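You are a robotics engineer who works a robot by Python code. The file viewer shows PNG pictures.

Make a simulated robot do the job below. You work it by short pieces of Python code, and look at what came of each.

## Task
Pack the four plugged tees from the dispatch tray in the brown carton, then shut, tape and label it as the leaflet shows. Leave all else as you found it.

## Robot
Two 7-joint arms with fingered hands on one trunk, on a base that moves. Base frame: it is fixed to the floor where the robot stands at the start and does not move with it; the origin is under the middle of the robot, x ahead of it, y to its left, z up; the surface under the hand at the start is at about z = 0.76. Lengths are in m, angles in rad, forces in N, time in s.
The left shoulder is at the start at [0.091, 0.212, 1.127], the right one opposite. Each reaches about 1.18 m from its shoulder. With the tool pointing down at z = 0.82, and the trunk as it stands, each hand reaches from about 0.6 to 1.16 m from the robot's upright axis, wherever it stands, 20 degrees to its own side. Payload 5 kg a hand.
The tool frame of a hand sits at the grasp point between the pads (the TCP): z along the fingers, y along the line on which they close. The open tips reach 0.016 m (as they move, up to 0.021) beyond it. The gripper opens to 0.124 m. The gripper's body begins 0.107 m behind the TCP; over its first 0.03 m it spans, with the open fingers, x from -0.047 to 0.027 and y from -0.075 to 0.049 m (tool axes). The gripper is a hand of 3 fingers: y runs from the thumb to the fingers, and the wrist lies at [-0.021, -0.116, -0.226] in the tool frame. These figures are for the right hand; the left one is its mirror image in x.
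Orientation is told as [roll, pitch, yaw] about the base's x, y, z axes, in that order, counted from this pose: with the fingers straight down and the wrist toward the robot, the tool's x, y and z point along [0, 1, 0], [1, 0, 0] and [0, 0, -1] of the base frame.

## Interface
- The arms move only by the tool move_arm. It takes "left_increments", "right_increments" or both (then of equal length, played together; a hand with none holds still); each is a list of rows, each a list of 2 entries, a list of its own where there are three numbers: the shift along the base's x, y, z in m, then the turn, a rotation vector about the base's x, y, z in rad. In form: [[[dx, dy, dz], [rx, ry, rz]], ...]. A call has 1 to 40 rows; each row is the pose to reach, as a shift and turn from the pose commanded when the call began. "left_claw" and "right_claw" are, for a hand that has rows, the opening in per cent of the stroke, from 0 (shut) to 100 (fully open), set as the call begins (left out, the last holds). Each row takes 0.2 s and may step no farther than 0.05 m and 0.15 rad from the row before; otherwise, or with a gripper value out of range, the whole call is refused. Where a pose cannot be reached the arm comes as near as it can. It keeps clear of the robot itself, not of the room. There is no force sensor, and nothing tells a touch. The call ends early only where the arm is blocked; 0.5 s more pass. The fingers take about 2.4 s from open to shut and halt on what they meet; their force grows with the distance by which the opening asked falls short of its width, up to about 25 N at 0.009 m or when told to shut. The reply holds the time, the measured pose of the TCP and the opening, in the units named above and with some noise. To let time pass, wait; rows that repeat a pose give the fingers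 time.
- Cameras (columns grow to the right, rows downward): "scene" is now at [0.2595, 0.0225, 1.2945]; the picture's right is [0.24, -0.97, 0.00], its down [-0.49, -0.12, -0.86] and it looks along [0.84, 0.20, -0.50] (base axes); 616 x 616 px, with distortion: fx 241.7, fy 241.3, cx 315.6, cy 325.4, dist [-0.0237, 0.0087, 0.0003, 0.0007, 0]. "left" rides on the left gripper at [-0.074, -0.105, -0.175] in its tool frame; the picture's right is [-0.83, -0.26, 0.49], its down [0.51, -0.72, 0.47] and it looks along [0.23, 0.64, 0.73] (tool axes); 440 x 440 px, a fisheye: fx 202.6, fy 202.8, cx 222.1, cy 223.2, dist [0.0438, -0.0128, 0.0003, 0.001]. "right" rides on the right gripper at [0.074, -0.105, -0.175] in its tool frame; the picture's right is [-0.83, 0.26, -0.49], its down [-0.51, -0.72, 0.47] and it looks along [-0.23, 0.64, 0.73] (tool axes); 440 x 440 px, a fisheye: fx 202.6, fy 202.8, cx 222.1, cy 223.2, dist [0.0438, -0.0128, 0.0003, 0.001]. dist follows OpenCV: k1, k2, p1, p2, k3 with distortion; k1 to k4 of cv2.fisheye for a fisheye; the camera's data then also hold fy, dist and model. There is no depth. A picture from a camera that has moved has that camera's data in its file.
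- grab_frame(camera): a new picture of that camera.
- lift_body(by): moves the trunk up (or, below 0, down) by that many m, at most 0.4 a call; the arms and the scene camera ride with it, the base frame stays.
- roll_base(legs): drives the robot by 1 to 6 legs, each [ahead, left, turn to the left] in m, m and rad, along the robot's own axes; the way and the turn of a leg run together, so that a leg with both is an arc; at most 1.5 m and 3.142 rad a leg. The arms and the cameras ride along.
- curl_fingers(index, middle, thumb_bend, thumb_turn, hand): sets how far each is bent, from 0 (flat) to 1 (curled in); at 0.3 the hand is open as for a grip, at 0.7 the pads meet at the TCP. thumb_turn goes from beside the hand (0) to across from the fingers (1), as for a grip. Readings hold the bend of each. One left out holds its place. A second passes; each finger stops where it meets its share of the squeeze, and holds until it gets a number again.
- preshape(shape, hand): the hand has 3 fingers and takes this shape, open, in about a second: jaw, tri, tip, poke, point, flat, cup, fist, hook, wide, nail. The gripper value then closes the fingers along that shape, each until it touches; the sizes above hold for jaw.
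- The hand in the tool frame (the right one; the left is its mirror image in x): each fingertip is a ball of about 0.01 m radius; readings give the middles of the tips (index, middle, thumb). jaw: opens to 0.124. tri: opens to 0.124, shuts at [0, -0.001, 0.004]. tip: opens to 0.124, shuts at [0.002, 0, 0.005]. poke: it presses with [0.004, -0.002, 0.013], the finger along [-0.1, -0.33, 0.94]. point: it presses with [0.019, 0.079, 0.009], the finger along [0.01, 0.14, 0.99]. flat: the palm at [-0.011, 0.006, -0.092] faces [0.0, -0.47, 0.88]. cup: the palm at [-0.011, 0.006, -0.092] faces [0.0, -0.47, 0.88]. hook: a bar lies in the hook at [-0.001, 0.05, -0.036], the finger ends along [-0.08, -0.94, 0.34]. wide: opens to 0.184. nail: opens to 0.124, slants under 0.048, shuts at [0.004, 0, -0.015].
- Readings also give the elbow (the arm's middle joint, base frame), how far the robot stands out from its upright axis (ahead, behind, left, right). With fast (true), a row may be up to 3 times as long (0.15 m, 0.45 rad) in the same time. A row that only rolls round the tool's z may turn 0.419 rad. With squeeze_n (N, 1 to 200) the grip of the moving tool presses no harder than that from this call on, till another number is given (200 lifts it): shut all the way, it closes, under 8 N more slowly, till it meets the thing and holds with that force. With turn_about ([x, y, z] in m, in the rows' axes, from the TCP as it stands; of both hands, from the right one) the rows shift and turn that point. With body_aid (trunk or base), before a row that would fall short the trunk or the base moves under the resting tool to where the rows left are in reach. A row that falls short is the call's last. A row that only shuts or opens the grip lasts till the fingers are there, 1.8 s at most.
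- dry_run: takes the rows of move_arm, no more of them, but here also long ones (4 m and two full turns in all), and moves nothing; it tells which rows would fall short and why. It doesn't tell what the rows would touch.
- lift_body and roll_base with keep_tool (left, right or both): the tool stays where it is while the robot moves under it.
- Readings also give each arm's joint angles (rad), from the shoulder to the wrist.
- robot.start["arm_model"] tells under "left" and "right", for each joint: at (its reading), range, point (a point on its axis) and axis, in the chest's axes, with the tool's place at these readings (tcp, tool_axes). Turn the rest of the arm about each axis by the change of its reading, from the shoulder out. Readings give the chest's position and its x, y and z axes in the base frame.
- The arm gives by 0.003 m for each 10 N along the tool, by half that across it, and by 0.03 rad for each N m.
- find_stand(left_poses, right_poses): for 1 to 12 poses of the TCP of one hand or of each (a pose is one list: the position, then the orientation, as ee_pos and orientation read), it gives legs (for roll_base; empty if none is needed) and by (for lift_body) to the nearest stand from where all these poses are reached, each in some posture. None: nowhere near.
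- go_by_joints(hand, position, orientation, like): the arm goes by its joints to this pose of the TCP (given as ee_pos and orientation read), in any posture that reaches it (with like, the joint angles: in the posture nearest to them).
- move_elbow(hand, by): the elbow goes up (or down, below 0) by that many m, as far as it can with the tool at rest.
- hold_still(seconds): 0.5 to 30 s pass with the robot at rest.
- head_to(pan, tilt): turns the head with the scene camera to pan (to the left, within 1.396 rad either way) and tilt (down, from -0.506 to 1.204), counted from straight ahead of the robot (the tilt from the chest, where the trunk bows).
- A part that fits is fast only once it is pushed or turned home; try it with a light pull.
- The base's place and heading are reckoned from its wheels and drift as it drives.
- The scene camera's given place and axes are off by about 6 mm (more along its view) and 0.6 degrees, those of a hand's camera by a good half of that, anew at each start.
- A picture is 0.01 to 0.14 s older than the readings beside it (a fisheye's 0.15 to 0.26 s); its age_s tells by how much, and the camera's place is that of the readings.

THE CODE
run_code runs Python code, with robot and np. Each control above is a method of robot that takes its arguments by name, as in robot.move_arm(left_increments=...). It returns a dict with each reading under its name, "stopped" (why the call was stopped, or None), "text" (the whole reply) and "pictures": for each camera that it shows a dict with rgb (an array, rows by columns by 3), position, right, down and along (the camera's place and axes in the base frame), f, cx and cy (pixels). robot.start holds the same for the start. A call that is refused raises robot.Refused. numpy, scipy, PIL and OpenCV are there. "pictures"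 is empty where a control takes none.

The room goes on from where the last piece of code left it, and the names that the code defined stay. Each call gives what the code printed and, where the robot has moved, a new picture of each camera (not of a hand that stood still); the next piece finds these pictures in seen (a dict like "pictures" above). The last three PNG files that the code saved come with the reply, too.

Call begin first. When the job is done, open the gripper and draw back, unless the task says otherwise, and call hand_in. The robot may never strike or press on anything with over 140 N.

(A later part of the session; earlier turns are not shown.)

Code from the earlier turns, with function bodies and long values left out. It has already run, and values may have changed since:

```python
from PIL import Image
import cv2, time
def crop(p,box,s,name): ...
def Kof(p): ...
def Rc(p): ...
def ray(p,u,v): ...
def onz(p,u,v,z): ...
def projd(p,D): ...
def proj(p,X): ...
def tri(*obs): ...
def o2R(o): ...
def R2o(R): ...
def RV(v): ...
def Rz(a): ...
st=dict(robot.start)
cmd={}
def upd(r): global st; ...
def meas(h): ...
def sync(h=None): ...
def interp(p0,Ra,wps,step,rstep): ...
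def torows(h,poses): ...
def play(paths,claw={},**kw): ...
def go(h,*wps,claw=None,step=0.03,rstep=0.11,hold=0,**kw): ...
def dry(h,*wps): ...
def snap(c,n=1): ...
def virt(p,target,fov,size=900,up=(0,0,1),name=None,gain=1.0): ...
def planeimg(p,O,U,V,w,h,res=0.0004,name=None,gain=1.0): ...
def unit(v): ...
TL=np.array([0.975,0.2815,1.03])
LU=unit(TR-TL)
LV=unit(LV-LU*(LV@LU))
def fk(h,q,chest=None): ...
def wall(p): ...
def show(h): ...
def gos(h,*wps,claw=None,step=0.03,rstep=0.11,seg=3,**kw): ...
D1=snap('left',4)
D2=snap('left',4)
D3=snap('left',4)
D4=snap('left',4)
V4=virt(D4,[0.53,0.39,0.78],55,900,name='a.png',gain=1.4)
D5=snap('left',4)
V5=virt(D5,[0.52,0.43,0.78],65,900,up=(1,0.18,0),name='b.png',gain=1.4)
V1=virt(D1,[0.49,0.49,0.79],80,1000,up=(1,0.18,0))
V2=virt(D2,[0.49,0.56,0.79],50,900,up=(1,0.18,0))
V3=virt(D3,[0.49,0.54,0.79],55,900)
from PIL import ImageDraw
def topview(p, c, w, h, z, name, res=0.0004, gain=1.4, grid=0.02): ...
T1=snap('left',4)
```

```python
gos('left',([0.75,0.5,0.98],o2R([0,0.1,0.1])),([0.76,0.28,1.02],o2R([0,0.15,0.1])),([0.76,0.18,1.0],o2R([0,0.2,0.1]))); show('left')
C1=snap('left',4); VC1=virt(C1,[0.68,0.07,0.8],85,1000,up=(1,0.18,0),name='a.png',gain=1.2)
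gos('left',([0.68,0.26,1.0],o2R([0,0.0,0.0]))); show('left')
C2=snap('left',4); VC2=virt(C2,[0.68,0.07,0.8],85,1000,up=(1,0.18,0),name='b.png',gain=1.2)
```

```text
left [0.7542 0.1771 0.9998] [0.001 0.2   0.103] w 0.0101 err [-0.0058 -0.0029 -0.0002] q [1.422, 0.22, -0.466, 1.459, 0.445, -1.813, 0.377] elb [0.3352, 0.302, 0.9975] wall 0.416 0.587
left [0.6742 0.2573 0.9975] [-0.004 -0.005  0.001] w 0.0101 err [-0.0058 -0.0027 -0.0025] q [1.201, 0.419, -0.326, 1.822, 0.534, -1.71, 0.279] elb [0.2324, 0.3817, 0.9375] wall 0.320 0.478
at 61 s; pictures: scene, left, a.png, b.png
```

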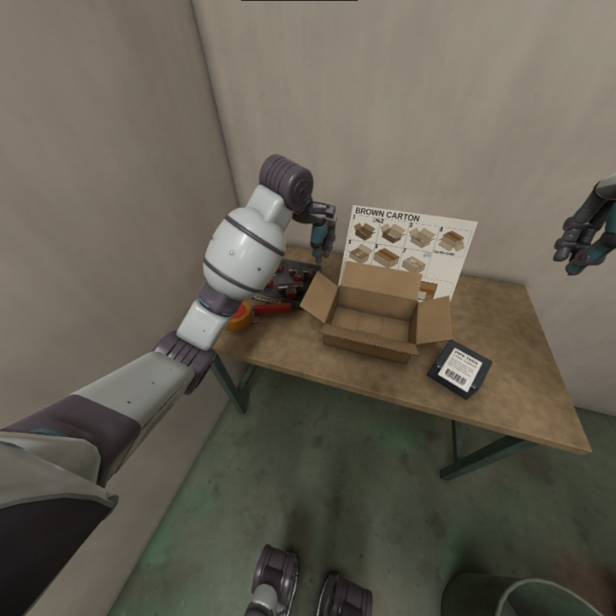

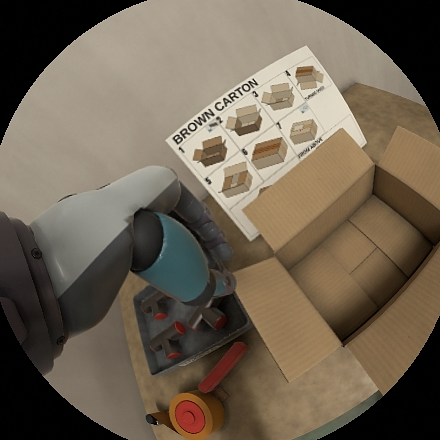

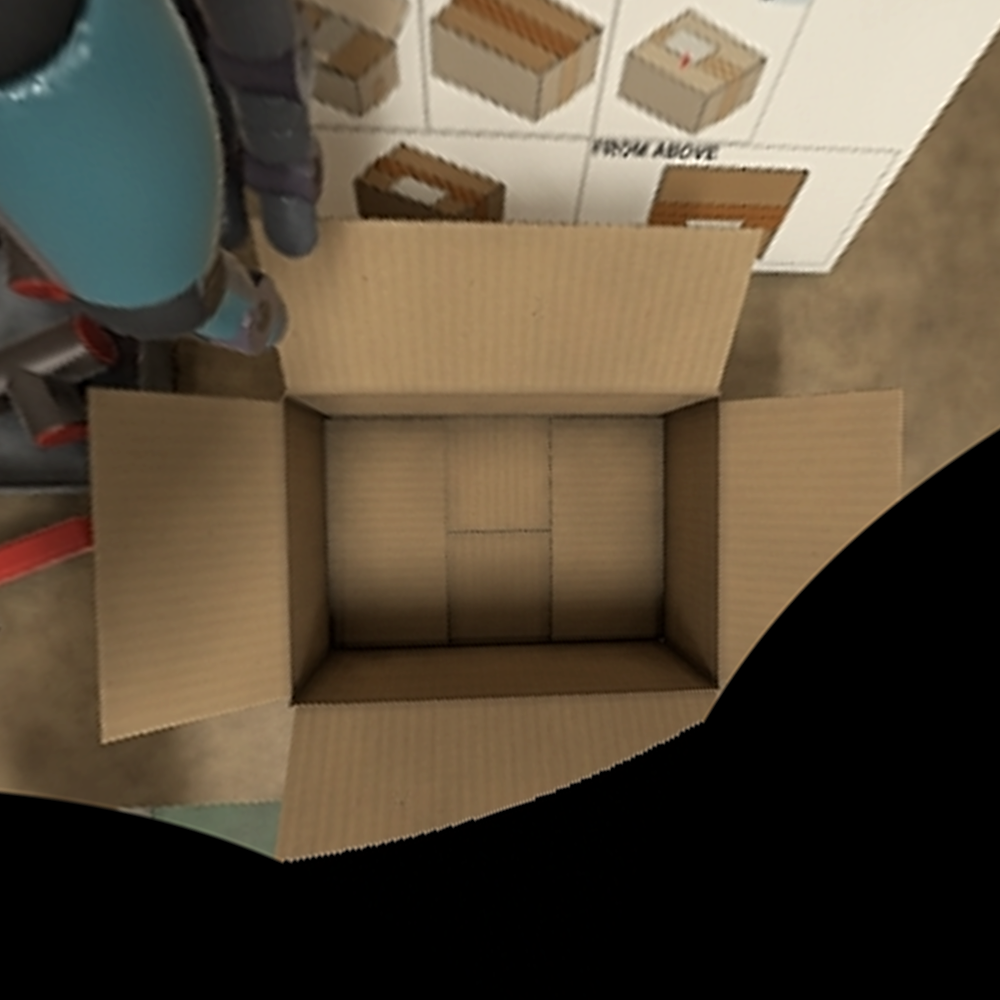

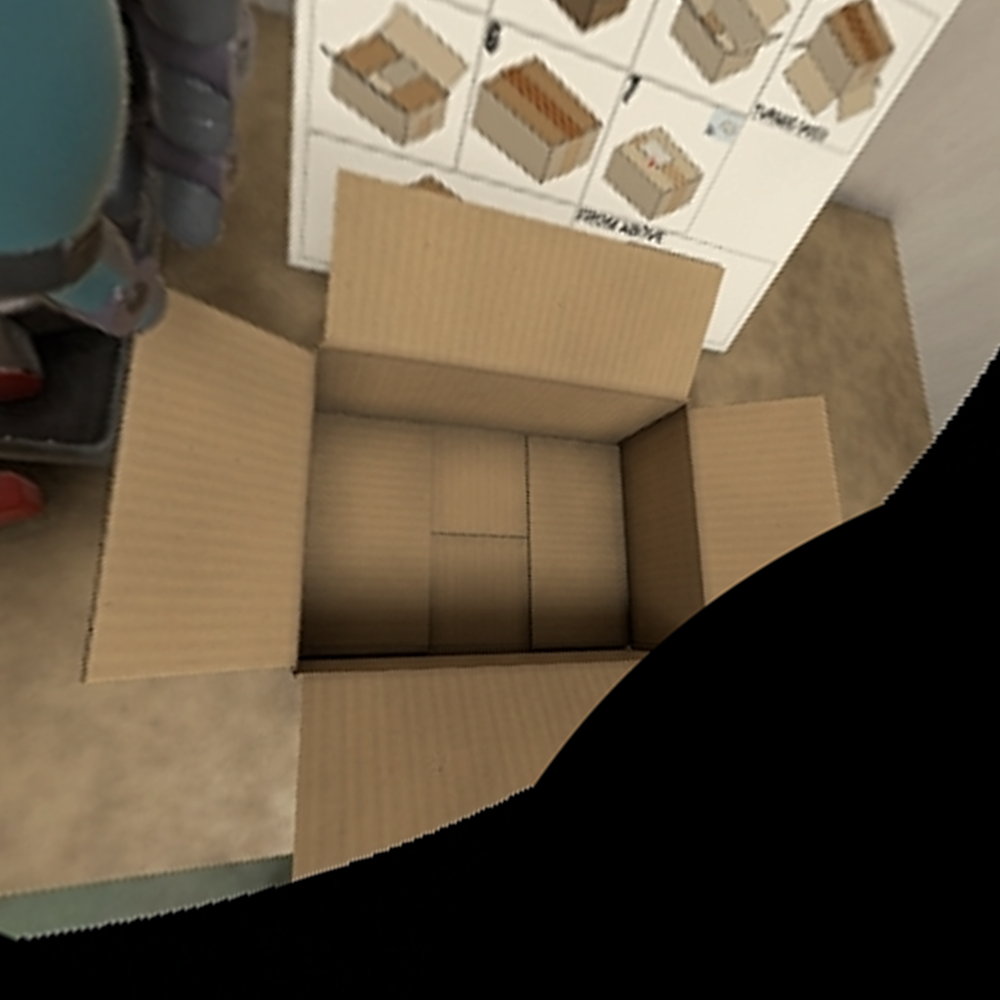

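```python
sync()
S1=seen['scene']
pts=dict(rimFL=((285,397),(317,350)),rimFR=((720,399),(689,404)),rimNL=((293,705),(296,671)),botFR=((665,413),(621,443)),botNR=((662,639),(628,649)),
 flapFR=((763,230),(725,268)),flapLN=((103,743),(84,682)),flapLF=((89,390),(150,283)),flapRF=((902,390),(823,397)),seamR=((551,531),(527,538)),seamL=((448,531),(432,533)))
for k,(a,b) in pts.items(): print(k,tri((VC1,*a),(VC2,*b)))
for z in (0.765,0.86,0.865,0.87):
    print(z,[onz(VC1,*uv,z) for uv in ([(327,416),(665,413),(662,639),(333,648)] if z<0.8 else [(285,397),(720,399),(717,688),(293,705)])])
virt(D1,[0.62,0.2,0.8],30,700,name='a.png',gain=2.2);
```

```text
rimFL (array([0.7211, 0.2126, 0.8577]), array([0.0031, 0.0031]))
rimFR (array([ 0.7672, -0.0429,  0.8655]), array([0.0032, 0.0032]))
rimNL (array([0.5432, 0.1774, 0.864 ]), array([0.004, 0.004]))
botFR (array([ 0.7702, -0.0461,  0.7662]), array([0.0025, 0.0025]))
botNR (array([ 0.5926, -0.0795,  0.7603]), array([0.0035, 0.0035]))
flapFR (array([ 0.8434, -0.026 ,  0.9158]), array([0.0033, 0.0033]))
flapLN (array([0.5322, 0.2532, 0.9126]), array([0.0029, 0.0029]))
flapLF (array([0.702 , 0.2842, 0.912 ]), array([0.0015, 0.0015]))
flapRF (array([ 0.7794, -0.119 ,  0.9116]), array([0.0027, 0.0027]))
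seamR (array([0.6638, 0.0266, 0.7627]), array([0.0039, 0.0039]))
seamL (array([0.6496, 0.1056, 0.7642]), array([0.003, 0.003]))
0.765 [array([0.7187, 0.2083, 0.765 ]), array([ 0.7691, -0.0487,  0.765 ]), array([ 0.5915, -0.0807,  0.765 ]), array([0.5435, 0.1747, 0.765 ])]
0.86 [array([0.7194, 0.209 , 0.86  ]), array([ 0.7668, -0.0483,  0.86  ]), array([ 0.5892, -0.0817,  0.86  ]), array([0.5391, 0.175 , 0.86  ])]
0.865 [array([0.719 , 0.2073, 0.865 ]), array([ 0.7657, -0.046 ,  0.865 ]), array([ 0.5907, -0.079 ,  0.865 ]), array([0.5414, 0.1738, 0.865 ])]
0.87 [array([0.7186, 0.2056, 0.87  ]), array([ 0.7646, -0.0438,  0.87  ]), array([ 0.5923, -0.0763,  0.87  ]), array([0.5438, 0.1726, 0.87  ])]
at 61 s; pictures: a.png
```

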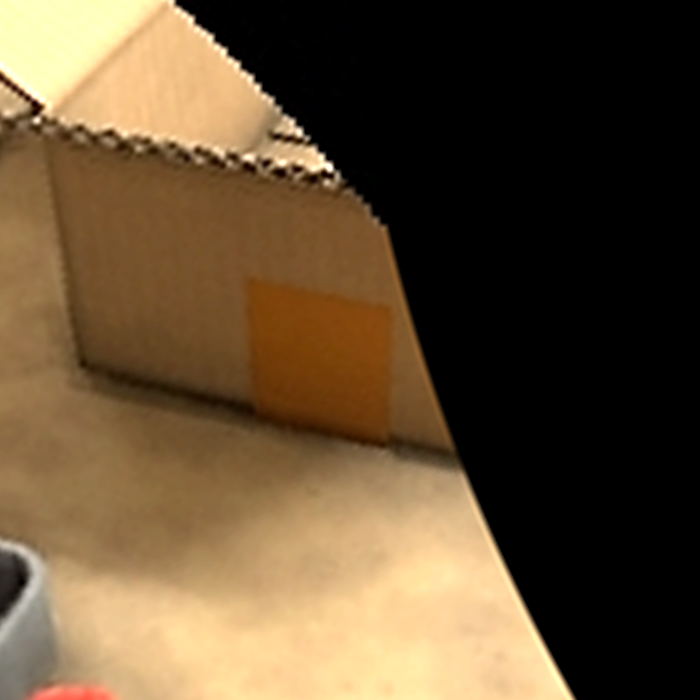

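```python
def tips(h):
    p,R=meas(h); return np.array(st[h+'_fingertips'])@R.T+p
def mark(p,X,name=None,r=None,col=(0,255,0),s=1):
    I=Image.fromarray(p['rgb']); I=I.resize((I.width*s,I.height*s),Image.BICUBIC) if s!=1 else I.copy(); d=ImageDraw.Draw(I)
    X=np.array(X).reshape(-1,3)
    for x,(u,v) in zip(X,proj(p,X)):
        u=(u+.5)*s-.5; v=(v+.5)*s-.5
        rr=2 if r is None else s*p['f']*r/np.linalg.norm(x-p['position'])
        d.ellipse([u-rr,v-rr,u+rr,v+rr],outline=col)
    if name: I.save(name)
    return I
go('left',([0.68,0.2,1.02],o2R([0,0,-0.6])),claw=45,hold=6); show('left'); print(st['left_fingertips'])
upd(robot.head_to(pan=0.2,tilt=0.45))
p=snap('left',4); v=virt(p,meas('left')[0],50,700,up=-meas('left')[1][:,2],gain=1.6); mark(v,tips('left'),'a.png',0.01)
s=snap('scene',4); v=virt(s,meas('left')[0]+[0,0,0.07],28,700,gain=1.3); mark(v,tips('left'),'b.png',0.01);
```

```text
left [0.6792 0.1975 1.0208] [ 0.001  0.    -0.603] w 0.0521 err [-0.0008 -0.0025  0.0008] q [1.295, 0.396, -0.356, 1.709, 0.901, -1.684, -0.183] elb [0.2654, 0.3736, 0.965] wall 0.331 0.482
[[-0.0081, 0.0375, 0.0046], [0.0146, 0.0385, 0.0047], [0.0003, -0.0388, 0.0043]]
at 65 s; pictures: scene, left, a.png, b.png
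```

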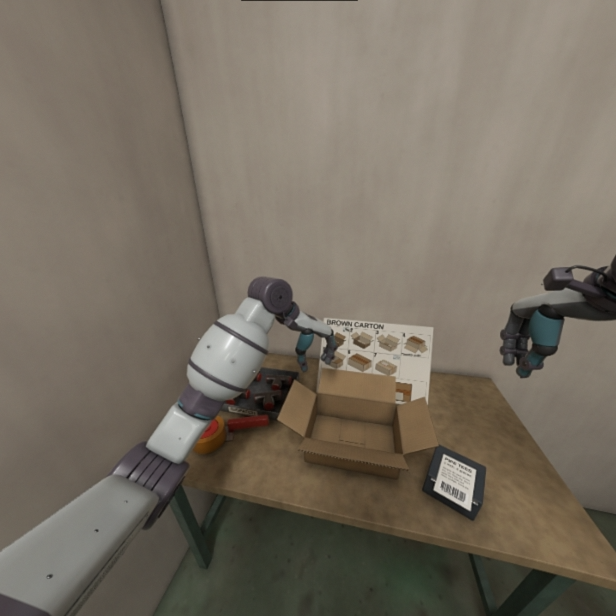

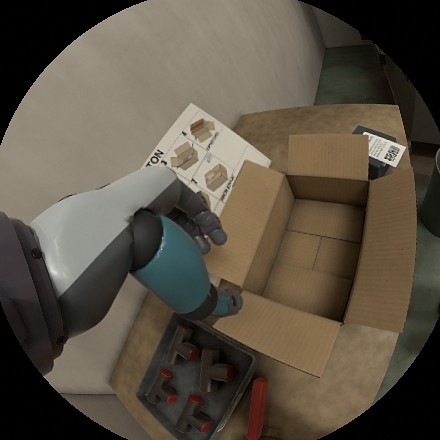

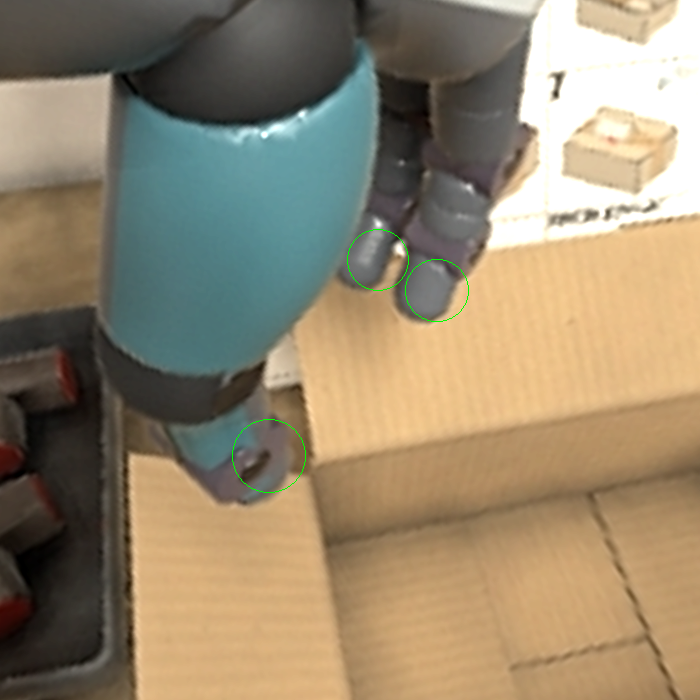

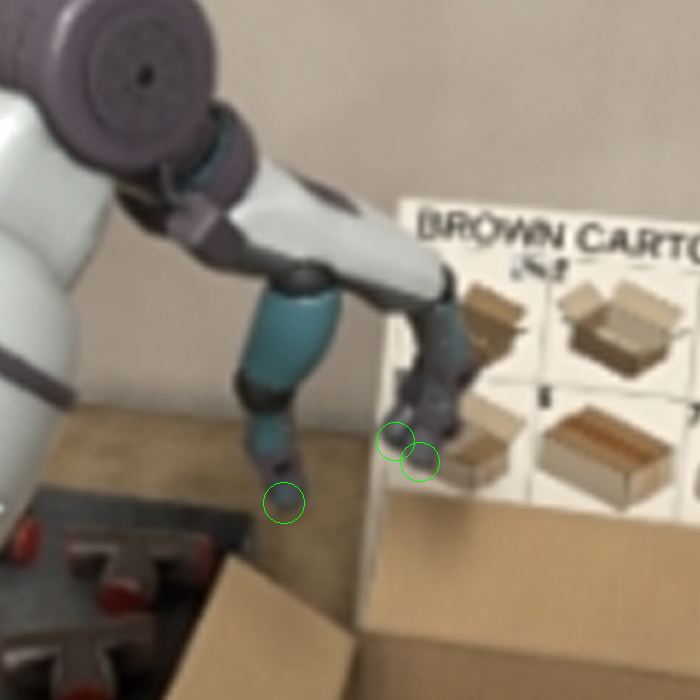

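```python
CAL=[]
def calshot(h):
    upd(robot.hold_still(seconds=0.5)); p=snap(h,3); CAL.append((h,p))
calshot('left')
for pos,o in [([0.74,0.25,1.05],[0,-0.4,-0.5]),([0.76,0.3,1.05],[0.35,-0.3,0.0]),([0.78,0.25,1.05],[0.3,0.1,0.5]),([0.78,0.15,1.05],[-0.5,-0.2,0.6]),([0.76,0.12,1.05],[-0.7,-0.3,0.0]),([0.74,0.3,1.02],[-0.3,-0.6,-0.2])]:
    ok=gos('left',(pos,o2R(o)),seg=6); sync('left'); calshot('left')
    if not ok: show('left'); break
gos('left',([0.66,0.42,1.03],o2R([0,0,0.1]))); sync(); show('left')
s=snap('scene',3); CAL.append(('scene',s))
for pos,o in [([0.76,-0.15,1.05],[0,0,0.2]),([0.76,-0.15,1.05],[0,-0.4,0.7]),([0.8,-0.12,1.05],[-0.35,-0.3,0.2]),([0.8,-0.05,1.05],[-0.3,0.1,-0.2]),([0.8,0.0,1.05],[0.5,-0.2,-0.2]),([0.78,0.0,1.05],[0.7,-0.3,0.4])]:
    ok=gos('right',(pos,o2R(o)),seg=8); sync('right'); calshot('right')
    if not ok: show('right'); break
gos('right',([0.66,-0.3,1.05],o2R([0,0,0.18])),seg=20); show('right')
ims=[planeimg(p,TL-0.01*LU-0.01*LV,LU,LV,0.44,0.32,0.0014) for h,p in CAL]
while len(ims)%4: ims.append(ims[0]*0)
Image.fromarray(np.vstack([np.hstack(ims[i:i+4]) for i in range(0,len(ims),4)])).save('a.png')
```

```text
left [0.6613 0.4194 1.0304] [0.004 0.    0.096] w 0.0521 err [0. 0. 0.] q [1.267, 0.721, -0.351, 1.712, 0.773, -1.581, 0.288] elb [0.1793, 0.4965, 1.0126] wall 0.197 0.328
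right [ 0.6605 -0.298   1.0485] [ 0.    -0.002  0.186] w 0.0133 err [ 0.0005  0.002  -0.0015] q [1.817, 1.276, -1.246, 2.08, -2.04, 1.244, -2.307] elb [0.2727, -0.6858, 1.2207]
at 103 s; pictures: scene, right, left, a.png
```

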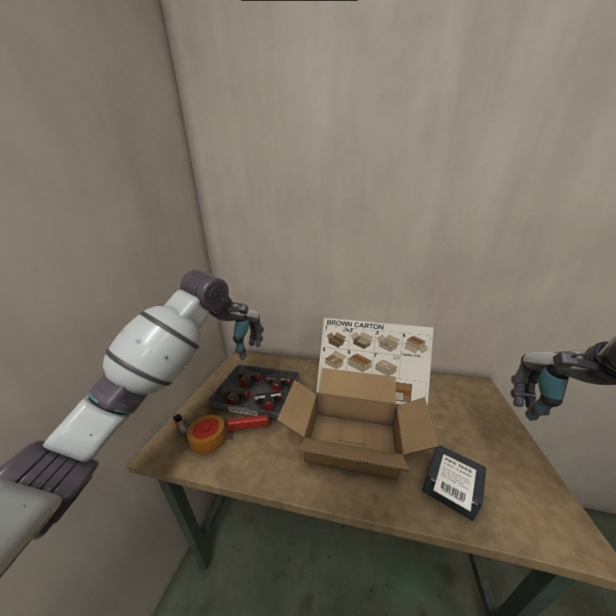

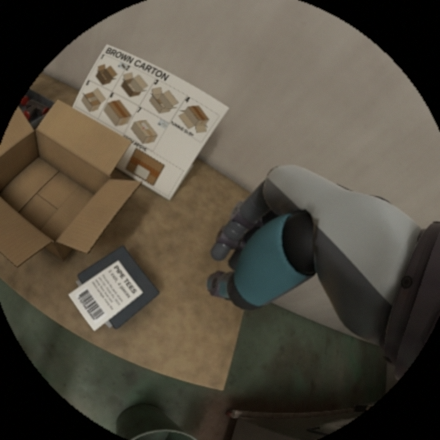

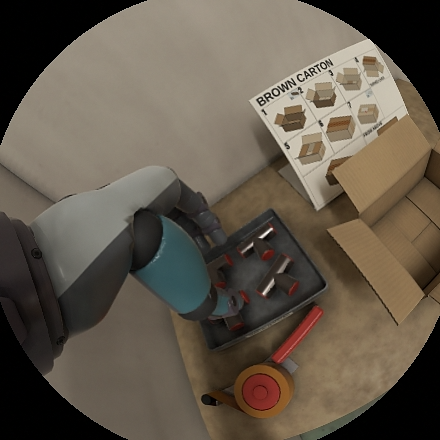

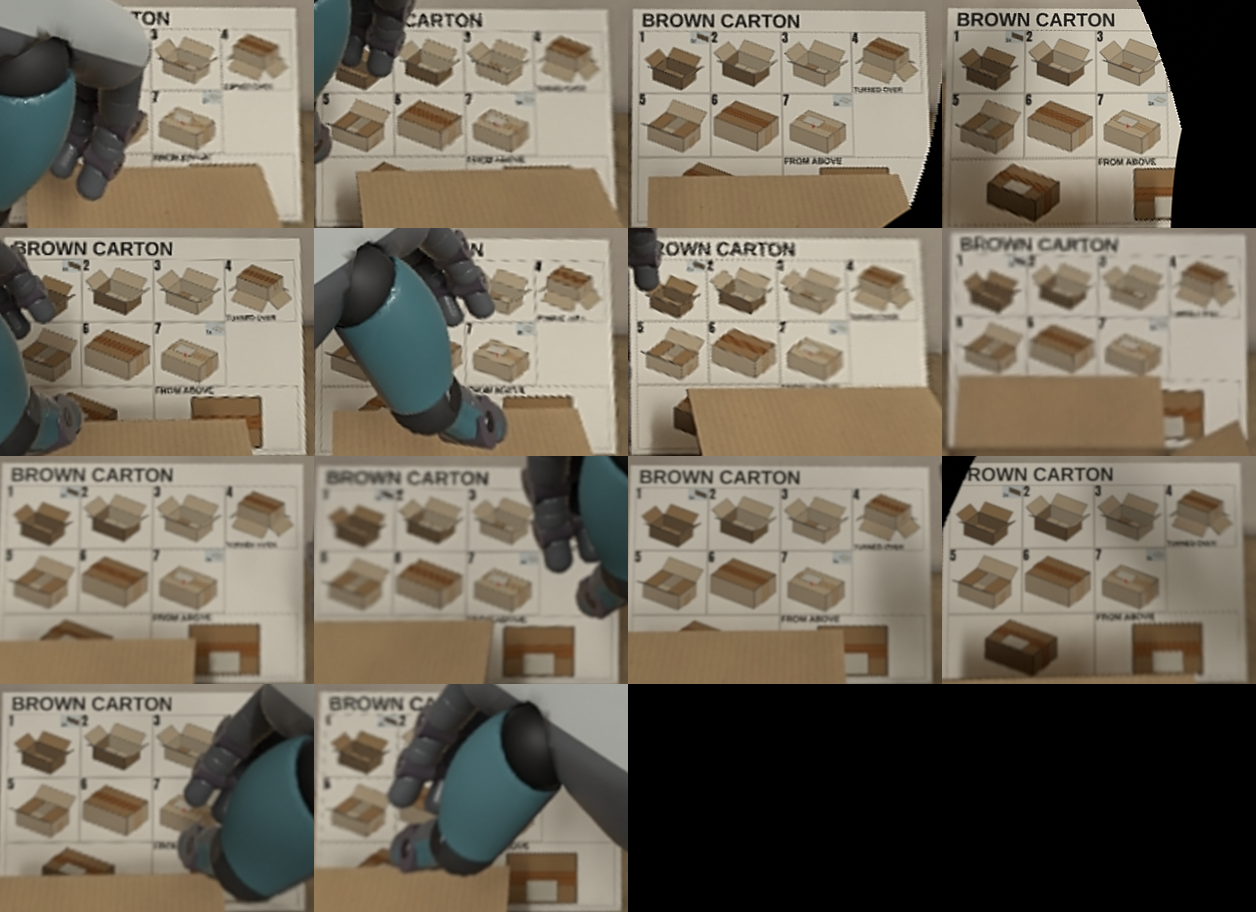

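```python
from scipy.optimize import least_squares
CAL2=CAL+[('left',x) for x in (C1,C2,D1,D4,D5)]+[('scene',S1)]
res=0.0007; O=TL-0.01*LU-0.01*LV
G=[cv2.GaussianBlur(cv2.cvtColor(planeimg(p,O,LU,LV,0.44,0.32,res),cv2.COLOR_RGB2GRAY).astype(np.float32),(0,0),1.5) for h,p in CAL2]
ref=G[10]
cent=[(45,40),(95,38),(150,38),(210,38),(270,38),(320,38),(85,135),(150,80),(225,125),(320,85),(370,125),(455,90),(520,120),(500,180),(85,250),(160,205),(225,250),(320,205),(370,255),(425,205),(365,320)]
obs=[]
hw=28; sr=22
for j,(cu,cv_) in enumerate(cent):
    T=ref[cv_-hw:cv_+hw+1,cu-hw:cu+hw+1]
    for i,g in enumerate(G):
        gp=cv2.copyMakeBorder(g,sr,sr,sr,sr,cv2.BORDER_REPLICATE)
        W=gp[cv_-hw:cv_+hw+1+2*sr,cu-hw:cu+hw+1+2*sr]
        m=cv2.matchTemplate(W,T,cv2.TM_CCOEFF_NORMED); _,mx,_,(a,b)=cv2.minMaxLoc(m)
        if mx<0.88 or a in(0,2*sr) or b in (0,2*sr): continue
        da=0.5*(m[b,a-1]-m[b,a+1])/(m[b,a-1]-2*m[b,a]+m[b,a+1]); db=0.5*(m[b-1,a]-m[b+1,a])/(m[b-1,a]-2*m[b,a]+m[b+1,a])
        X=O+(cu+a+da-sr)*res*LU+(cv_+b+db-sr)*res*LV
        obs.append((i,j,proj(CAL2[i][1],X)[0]))
print(len(obs),[sum(1 for o in obs if o[0]==i) for i in range(len(G))])
def fixcam(p,x):
    R=Rc(p); q=dict(p); q['position']=p['position']+R@x[:3]; R2_=R@RV(x[3:]); q['right'],q['down'],q['along']=R2_.T; return q
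names=['left','right','scene']; X0=np.array([O+a*res*LU+b*res*LV for a,b in cent]); nv=len(CAL2)
byv={i:([o[1] for o in obs if o[0]==i],np.array([o[2] for o in obs if o[0]==i])) for i in range(nv)}
def fun(x):
    Xs=X0+x[18:18+3*len(X0)].reshape(-1,3); e=x[18+3*len(X0):].reshape(-1,6); out=[]
    for i,(js,uv) in byv.items():
        if not js: continue
        h,p=CAL2[i]; k=names.index(h); out.append(((proj(fixcam(p,x[6*k:6*k+6]+e[i]),Xs[js])-uv)/0.25).ravel())
    out.append(x[:18]/np.array(([0.003]*3+[0.005]*3)*2+[0.005]*3+[0.008]*3)); out.append((e/np.array([0.0004]*3+[0.001]*3)).ravel()); out.append(x[18:18+3*len(X0)]/0.05)
    return np.concatenate(out)
x0=np.zeros(18+3*len(X0)+6*nv); print('rms0',np.sqrt(np.mean(fun(x0)[:2*len(obs)]**2))*.25)
sol=least_squares(fun,x0,loss='soft_l1',x_scale=0.001,max_nfev=40); print('rms',np.sqrt(np.mean(sol.fun[:2*len(obs)]**2))*.25)
print(sol.x[:18].reshape(3,6)); cov=np.linalg.inv(sol.jac.T@sol.jac); print(np.sqrt(np.diag(cov))[:18].reshape(3,6)); print(sol.x[18+3*len(X0):].reshape(-1,6).std(0))
CX={n:sol.x[6*k:6*k+6] for k,n in enumerate(names)}
```

```text
305 [9, 15, 21, 18, 19, 5, 19, 20, 21, 16, 21, 19, 15, 6, 19, 21, 7, 10, 4, 20]
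rms0 1.355313780654897
rms 0.13982215165251857
[[ 0.0001  0.0004  0.0024  0.0037  0.0069 -0.0024]
 [-0.0001 -0.0016  0.0058 -0.0044  0.0045 -0.0018]
 [-0.0008  0.0024 -0.0093 -0.0047 -0.0045 -0.0053]]
[[0.0007 0.0008 0.0006 0.0015 0.0014 0.0011]
 [0.001  0.001  0.0007 0.0019 0.0021 0.0014]
 [0.0036 0.0039 0.0021 0.0039 0.0038 0.002 ]]
[0.001  0.0002 0.0003 0.0008 0.0013 0.001 ]
at 103 s; pictures: none, as the robot has not moved
```

```python
def fx(p,c): return fixcam(p,CX[c])
def snap(c,n=2):
    ims=[]
    for i in range(n):
        r=robot.grab_frame(camera=c); p=dict(r['pictures'][c]); ims.append(p['rgb'].astype(float))
    p['rgb']=np.mean(ims,0).round().astype(np.uint8); return fx(p,c)
def retarget(V,p,c):
    # corrected virtual camera for one made from an uncorrected picture
    q=fx(p,c); dR=Rc(q)@Rc(p).T; W=dict(V); W['position']=q['position']
    for k in('right','down','along'): W[k]=dR@V[k]
    return W
W1,W2=retarget(VC1,C1,'left'),retarget(VC2,C2,'left')
for k,(a,b) in pts.items(): print(k,tri((W1,*a),(W2,*b)))
for z in (0.765,0.862):
    print(z,[onz(W1,*uv,z) for uv in ([(327,416),(665,413),(662,639),(333,648)] if z<0.8 else [(285,397),(720,399),(717,688),(293,705)])])
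U1,U2,U3,U4,U5=[retarget(a,b,'left') for a,b in zip((V1,V2,V3,V4,V5),(D1,D2,D3,D4,D5))]
print('roller top',tri((U1,207,448),(U2,188,414),(U3,228,259)))
print('knob top',tri((U1,489,489),(U2,739,497),(U3,630,472),(U5,250,511)))
print('blade top',tri((U2,275,503),(U3,245,328)))
print('handle end top near',tri((U1,862,300),(U4,603,203),(U5,746,258)))
print('handle base top near',tri((U1,603,405),(U4,237,378),(U5,397,388)))
print('plate corner',tri((U1,640,477),(U4,346,499),(U5,470,444)))
p=snap('left',3); v=virt(p,meas('left')[0],50,500,up=-meas('left')[1][:,2],gain=1.6); A=mark(v,tips('left'),None,0.01)
p=snap('right',3); v=virt(p,meas('right')[0],50,500,up=-meas('right')[1][:,2],gain=1.6); B=mark(v,tips('right'),None,0.01)
Image.fromarray(np.hstack([np.array(A),np.array(B)])).save('a.png')
tv=topview(fx(T1,'left'),(0.73,0.5),0.36,0.28,0.780,'b.png',0.00035,1.8)
tv2=topview(fx(D5,'left'),(0.73,0.5),0.36,0.28,0.780,'c.png',0.00035,1.8)
```

```text
rimFL (array([0.7223, 0.2104, 0.8559]), array([0.0032, 0.0032]))
rimFR (array([ 0.7676, -0.0446,  0.8656]), array([0.0029, 0.0029]))
rimNL (array([0.5444, 0.1759, 0.861 ]), array([0.004, 0.004]))
botFR (array([ 0.7708, -0.0487,  0.7661]), array([0.0022, 0.0022]))
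botNR (array([ 0.5932, -0.0822,  0.7593]), array([0.0032, 0.0032]))
flapFR (array([ 0.8432, -0.0272,  0.9162]), array([0.0031, 0.0031]))
flapLN (array([0.5335, 0.2522, 0.9089]), array([0.003, 0.003]))
flapLF (array([0.7034, 0.2822, 0.9094]), array([0.0018, 0.0018]))
flapRF (array([ 0.7796, -0.1202,  0.912 ]), array([0.0023, 0.0023]))
seamR (array([0.6648, 0.024 , 0.7616]), array([0.0037, 0.0037]))
seamL (array([0.6508, 0.103 , 0.7625]), array([0.0029, 0.0029]))
0.765 [array([0.7198, 0.2049, 0.765 ]), array([ 0.7699, -0.051 ,  0.765 ]), array([ 0.5926, -0.0827,  0.765 ]), array([0.5458, 0.1718, 0.765 ])]
0.862 [array([0.7202, 0.2054, 0.862 ]), array([ 0.767 , -0.0488,  0.862 ]), array([ 0.5908, -0.0817,  0.862 ]), array([0.5426, 0.1723, 0.862 ])]
roller top (array([0.49  , 0.6147, 0.8143]), array([0.001 , 0.001 , 0.0009]))
knob top (array([0.4937, 0.4936, 0.8147]), array([0.0014, 0.0004, 0.0008, 0.0007]))
blade top (array([0.4745, 0.5914, 0.8145]), array([0.0007, 0.0007]))
handle end top near (array([0.6086, 0.343 , 0.8013]), array([0.0008, 0.0005, 0.0004]))
handle base top near (array([0.5433, 0.451 , 0.7983]), array([0.0026, 0.0016, 0.0014]))
plate corner (array([0.5204, 0.4218, 0.7598]), array([0.002 , 0.0013, 0.0009]))
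b.png origin [0.87 0.68 0.78] res 0.00035
c.png origin [0.87 0.68 0.78] res 0.00035
at 103 s; pictures: a.png, b.png, c.png
```

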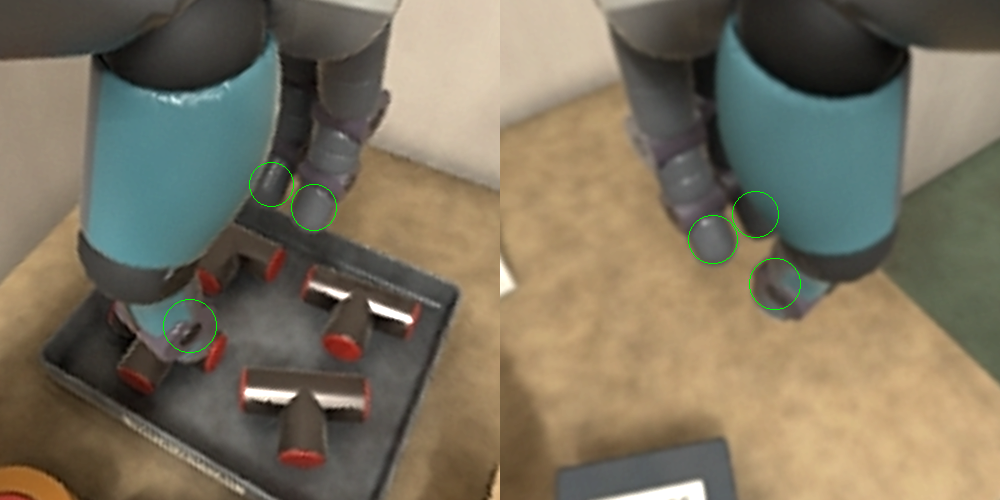

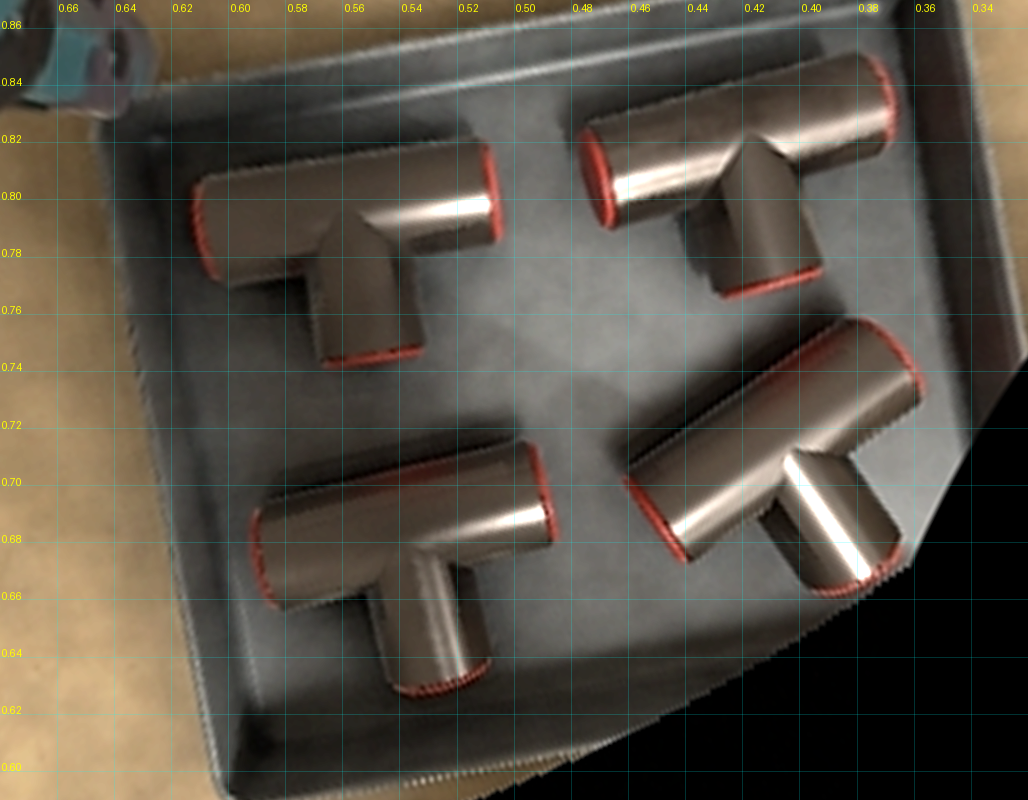

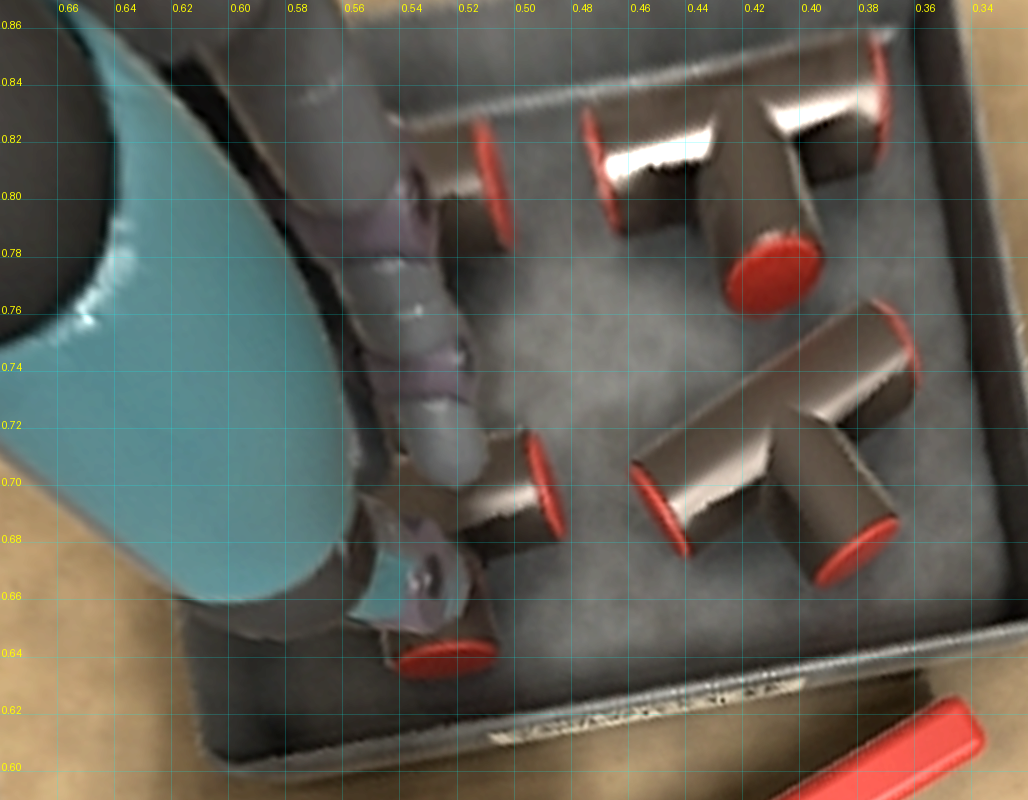

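```python
print(sol.x[18+3*len(X0):].reshape(-1,6)[-7:]); print(st['robot x, y, heading'],st['chest position'])
sync()
gos('left',([0.72,0.48,0.92],o2R([0,0,0.3]))); upd(robot.hold_still(seconds=0.5)); show('left')
E1=snap('left',3); topview(E1,(0.73,0.5),0.36,0.28,0.780,'a.png',0.00035,1.8)
gos('left',([0.80,0.60,0.89],o2R([0,0,0.2]))); upd(robot.hold_still(seconds=0.5)); show('left')
E2=snap('left',3); topview(E2,(0.73,0.5),0.36,0.28,0.780,'b.png',0.00035,1.8);print(st['robot x, y, heading'],st['chest position'])
```

```text
[[-0.0002  0.0002  0.     -0.0005 -0.0008 -0.    ]
 [-0.0046  0.     -0.0004  0.0002 -0.0035 -0.    ]
 [ 0.0001  0.0001 -0.0007  0.0002  0.0004  0.0001]
 [-0.0002 -0.0001  0.0001 -0.0001 -0.0004 -0.0009]
 [ 0.0003  0.0003  0.0001 -0.0008  0.0004  0.004 ]
 [-0.0001 -0.0002 -0.0004  0.0026  0.0002 -0.0005]
 [-0.      0.     -0.     -0.0002 -0.0001  0.0002]]
[-0.0805, -0.0781, 0.185] [-0.0288, -0.0684, 1.2527]
left [0.7189 0.481  0.9197] [0.    0.004 0.295] w 0.0522 err [-0.0011  0.001  -0.0003] q [1.232, 0.653, -0.382, 1.456, 0.599, -1.388, 0.339] elb [0.1899, 0.472, 0.9845] wall 0.224 0.299
a.png origin [0.87 0.68 0.78] res 0.00035
left [0.8002 0.5982 0.8904] [-0.006  0.001  0.201] w 0.0522 err [ 0.0002 -0.0018  0.0004] q [1.478, 0.565, -0.393, 0.841, 0.712, -1.133, -0.103] elb [0.2694, 0.4483, 1.0563] wall 0.260 0.185
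b.png origin [0.87 0.68 0.78] res 0.00035
[-0.0805, -0.0781, 0.185] [-0.0288, -0.0686, 1.2528]
at 108 s; pictures: scene, left, a.png, b.png
```

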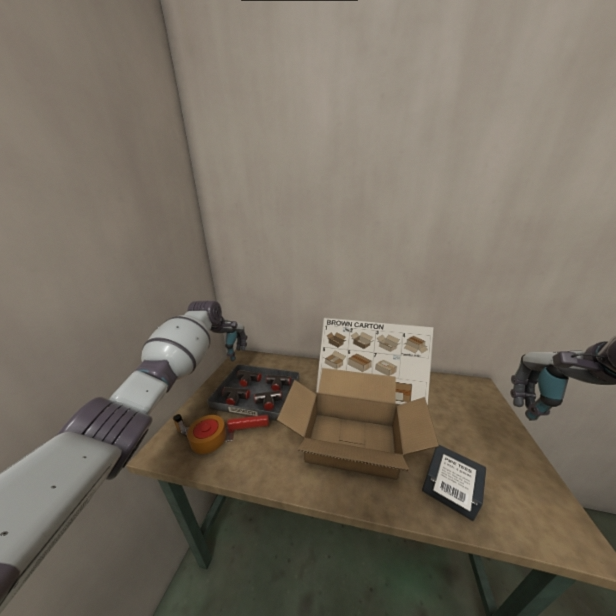

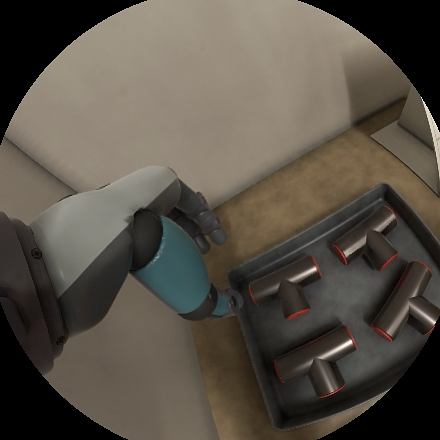

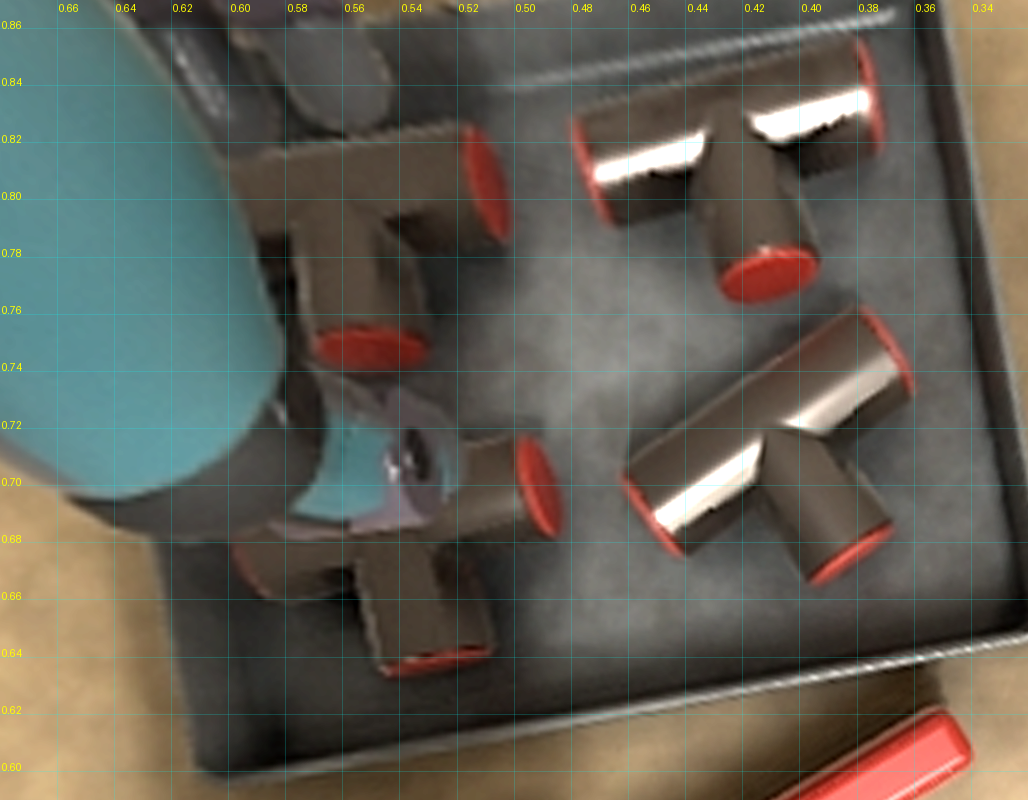

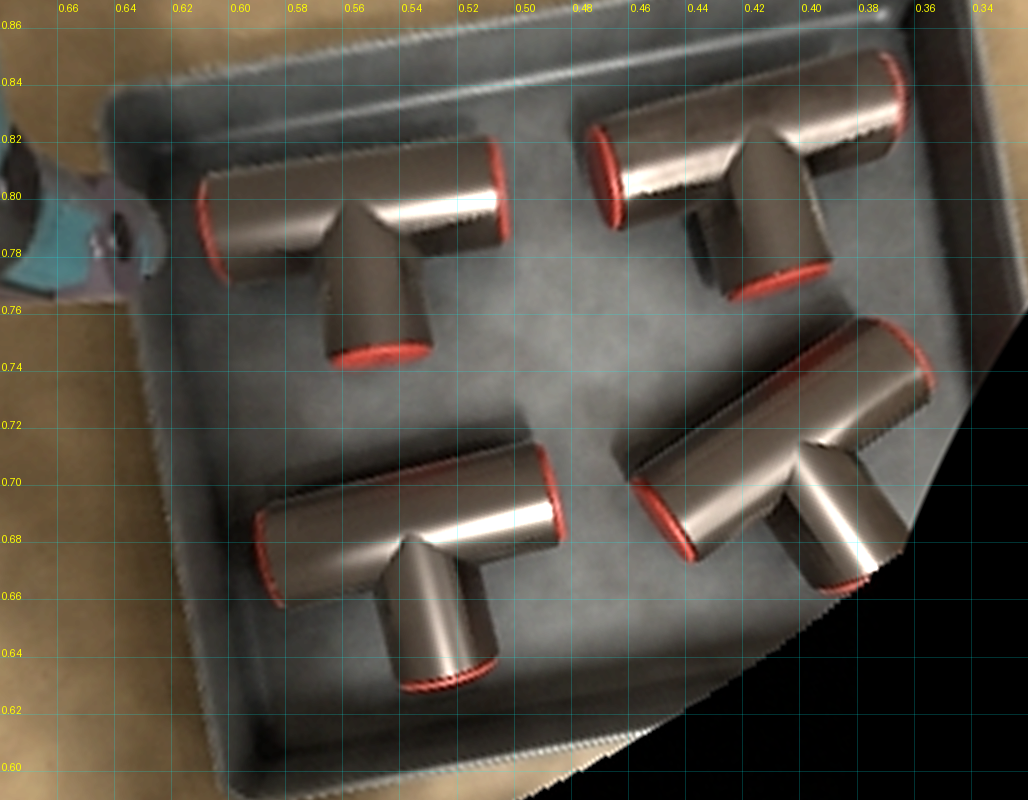

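```python
def tp(p,f,u,v): return (p,*proj(p,f(u,v))[0])
for n,a,b in [('Bb',(768,274),(778,281)),('Bl',(591,172),(605,177)),('Br',(868,93),(892,95)),('Cb',(437,660),(449,675)),('Cr',(540,486),(551,492)),('Dl',(653,515),(665,519)),('Dr',(887,352),(907,355)),('Ab',(371,348),(380,354)),('Ar',(486,182),(498,191))]:
    print(n,tri(tp(E1,tv,*a),tp(E2,tv,*b)))
print(tv(215,229),tv(270,560))
```

```text
Bb (array([0.7701, 0.4106, 0.7885]), array([0.0004, 0.0004]))
Bl (array([0.8041, 0.4699, 0.7911]), array([0.0002, 0.0002]))
Br (array([0.8287, 0.3762, 0.7958]), array([0.001, 0.001]))
Cb (array([0.6382, 0.5217, 0.7932]), array([0.001, 0.001]))
Cr (array([0.6982, 0.4879, 0.7891]), array([0., 0.]))
Dl (array([0.6887, 0.4494, 0.7888]), array([0.0004, 0.0004]))
Dr (array([0.7433, 0.3698, 0.793 ]), array([0.0009, 0.0009]))
Ab (array([0.7452, 0.5458, 0.7883]), array([0.0002, 0.0002]))
Ar (array([0.8   , 0.5056, 0.7909]), array([0.0005, 0.0005]))
[0.7898 0.6047 0.78  ] [0.674  0.5855 0.78  ]
at 108 s; pictures: none, as the robot has not moved
```

```python
tv=topview(E1,(0.73,0.5),0.36,0.28,0.790,'a.png',0.00035,1.8)
tv=topview(E2,(0.73,0.5),0.36,0.28,0.790,'b.png',0.00035,1.8)
Image.blend(Image.open('a.png'),Image.open('b.png'),0.6).save('c.png')
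import os; os.remove('a.png')
```

```text
a.png origin [0.87 0.68 0.79] res 0.00035
b.png origin [0.87 0.68 0.79] res 0.00035
at 108 s; pictures: b.png, c.png
```

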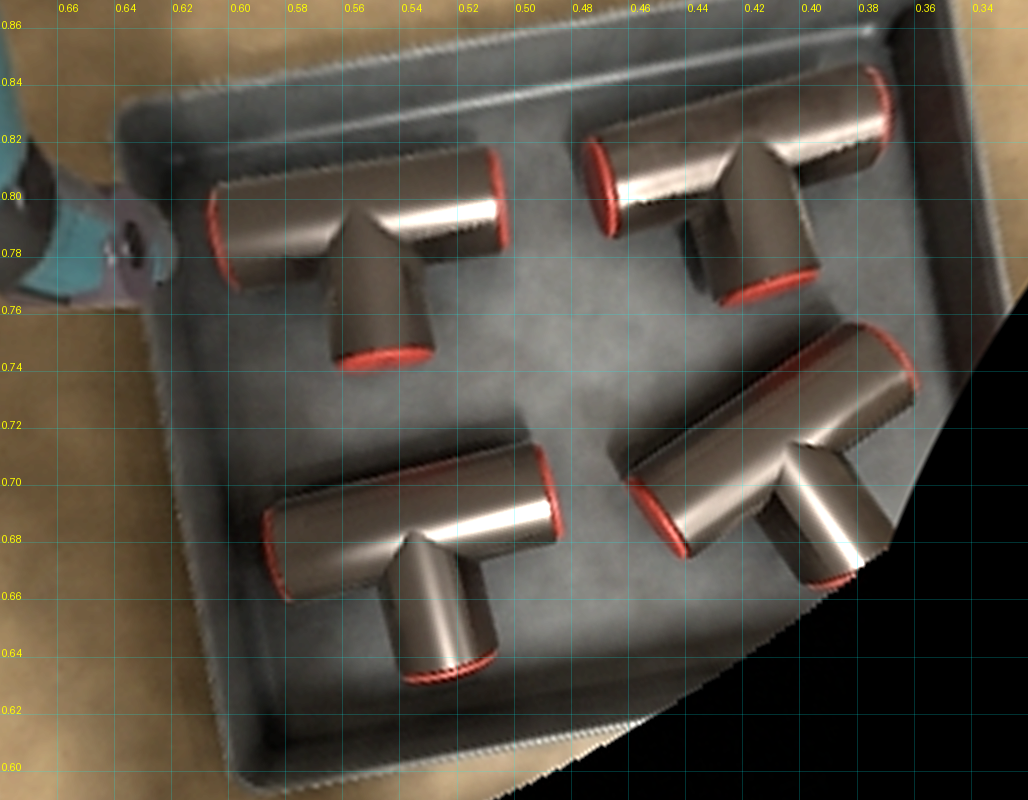

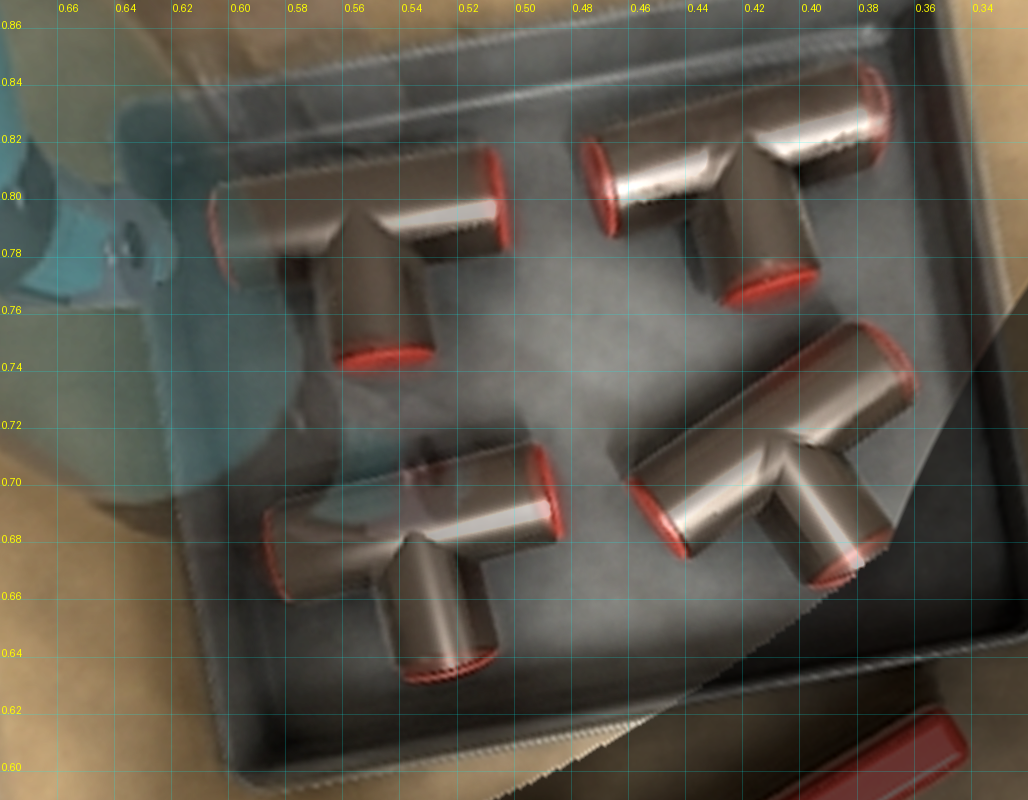

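```python
W2=retarget(VC2,C2,'left'); print([onz(W2,*uv,0.862) for uv in [(317,350),(689,404),(296,671)]])
TEE={}
for n,a,b in [('A',(222,237),(498,200)),('B',(601,187),(879,115)),('C',(276,557),(550,492)),('D',(659,517),(890,357))]:
    a,b=tv(*a),tv(*b); d=unit(a-b); TEE[n]=((a+b)/2,np.arctan2(-d[0],d[1])); print(n,TEE[n],np.linalg.norm(a-b))
def teegrasp(n,pitch,back=0.0):
    c,yaw=TEE[n]; R=o2R([0,pitch,yaw]); return c-0.031*R[:,0]-0.005*R[:,2]-back*R[:,1],R
def fine(h,p,R,n=2,**kw):
    # go and trim the static error
    go(h,(p,R),step=0.015,**kw)
    for i in range(n):
        e=np.array(p)-meas(h)[0]
        if np.linalg.norm(e)<0.0012 or np.linalg.norm(e)>0.008: break
        go(h,(cmd[h][0]+e,R))
g,Rg=teegrasp('D',-0.12,0.001); print(g)
sync(); gos('left',(g+[0,0,0.10],Rg),claw=39); fine('left',g+[0,0,0.035],Rg); upd(robot.hold_still(seconds=0.5))
p=snap('left'); v=virt(p,g,45,600,up=(0,0,1),gain=1.8); A=mark(v,tips('left')-[0,0,0.035],None,0.01)
go('left',(cmd['left'][0]-[0,0,0.035],Rg),step=0.008); show('left')
p=snap('left'); v=virt(p,g,45,600,up=(0,0,1),gain=1.8); B=mark(v,tips('left'),None,0.01)
Image.fromarray(np.hstack([np.array(A),np.array(B)])).save('a.png')
```

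```text
[array([0.7214, 0.2126, 0.862 ]), array([ 0.7711, -0.0444,  0.862 ]), array([0.5467, 0.1793, 0.862 ])]
A (array([0.7935, 0.554 , 0.79  ]), np.float64(0.13326344484844932)) 0.0974641600794877
B (array([0.8172, 0.421 , 0.79  ]), np.float64(0.25342440825369433)) 0.10051034772599282
C (array([0.6864, 0.5354, 0.79  ]), np.float64(0.2329206773531121)) 0.0985615163235631
D (array([0.717 , 0.4089, 0.79  ]), np.float64(0.6057697367499434)) 0.09835
[0.7334 0.3825 0.7948]
left [0.7326 0.3826 0.7944] [-0.001 -0.122  0.6  ] w 0.0471 err [-0.0027  0.0018 -0.0008] q [1.066, 0.492, -0.487, 1.517, 0.124, -1.318, 0.827] elb [0.1754, 0.3987, 0.9088] wall 0.293 0.445
at 116 s; pictures: scene, left, a.png
```

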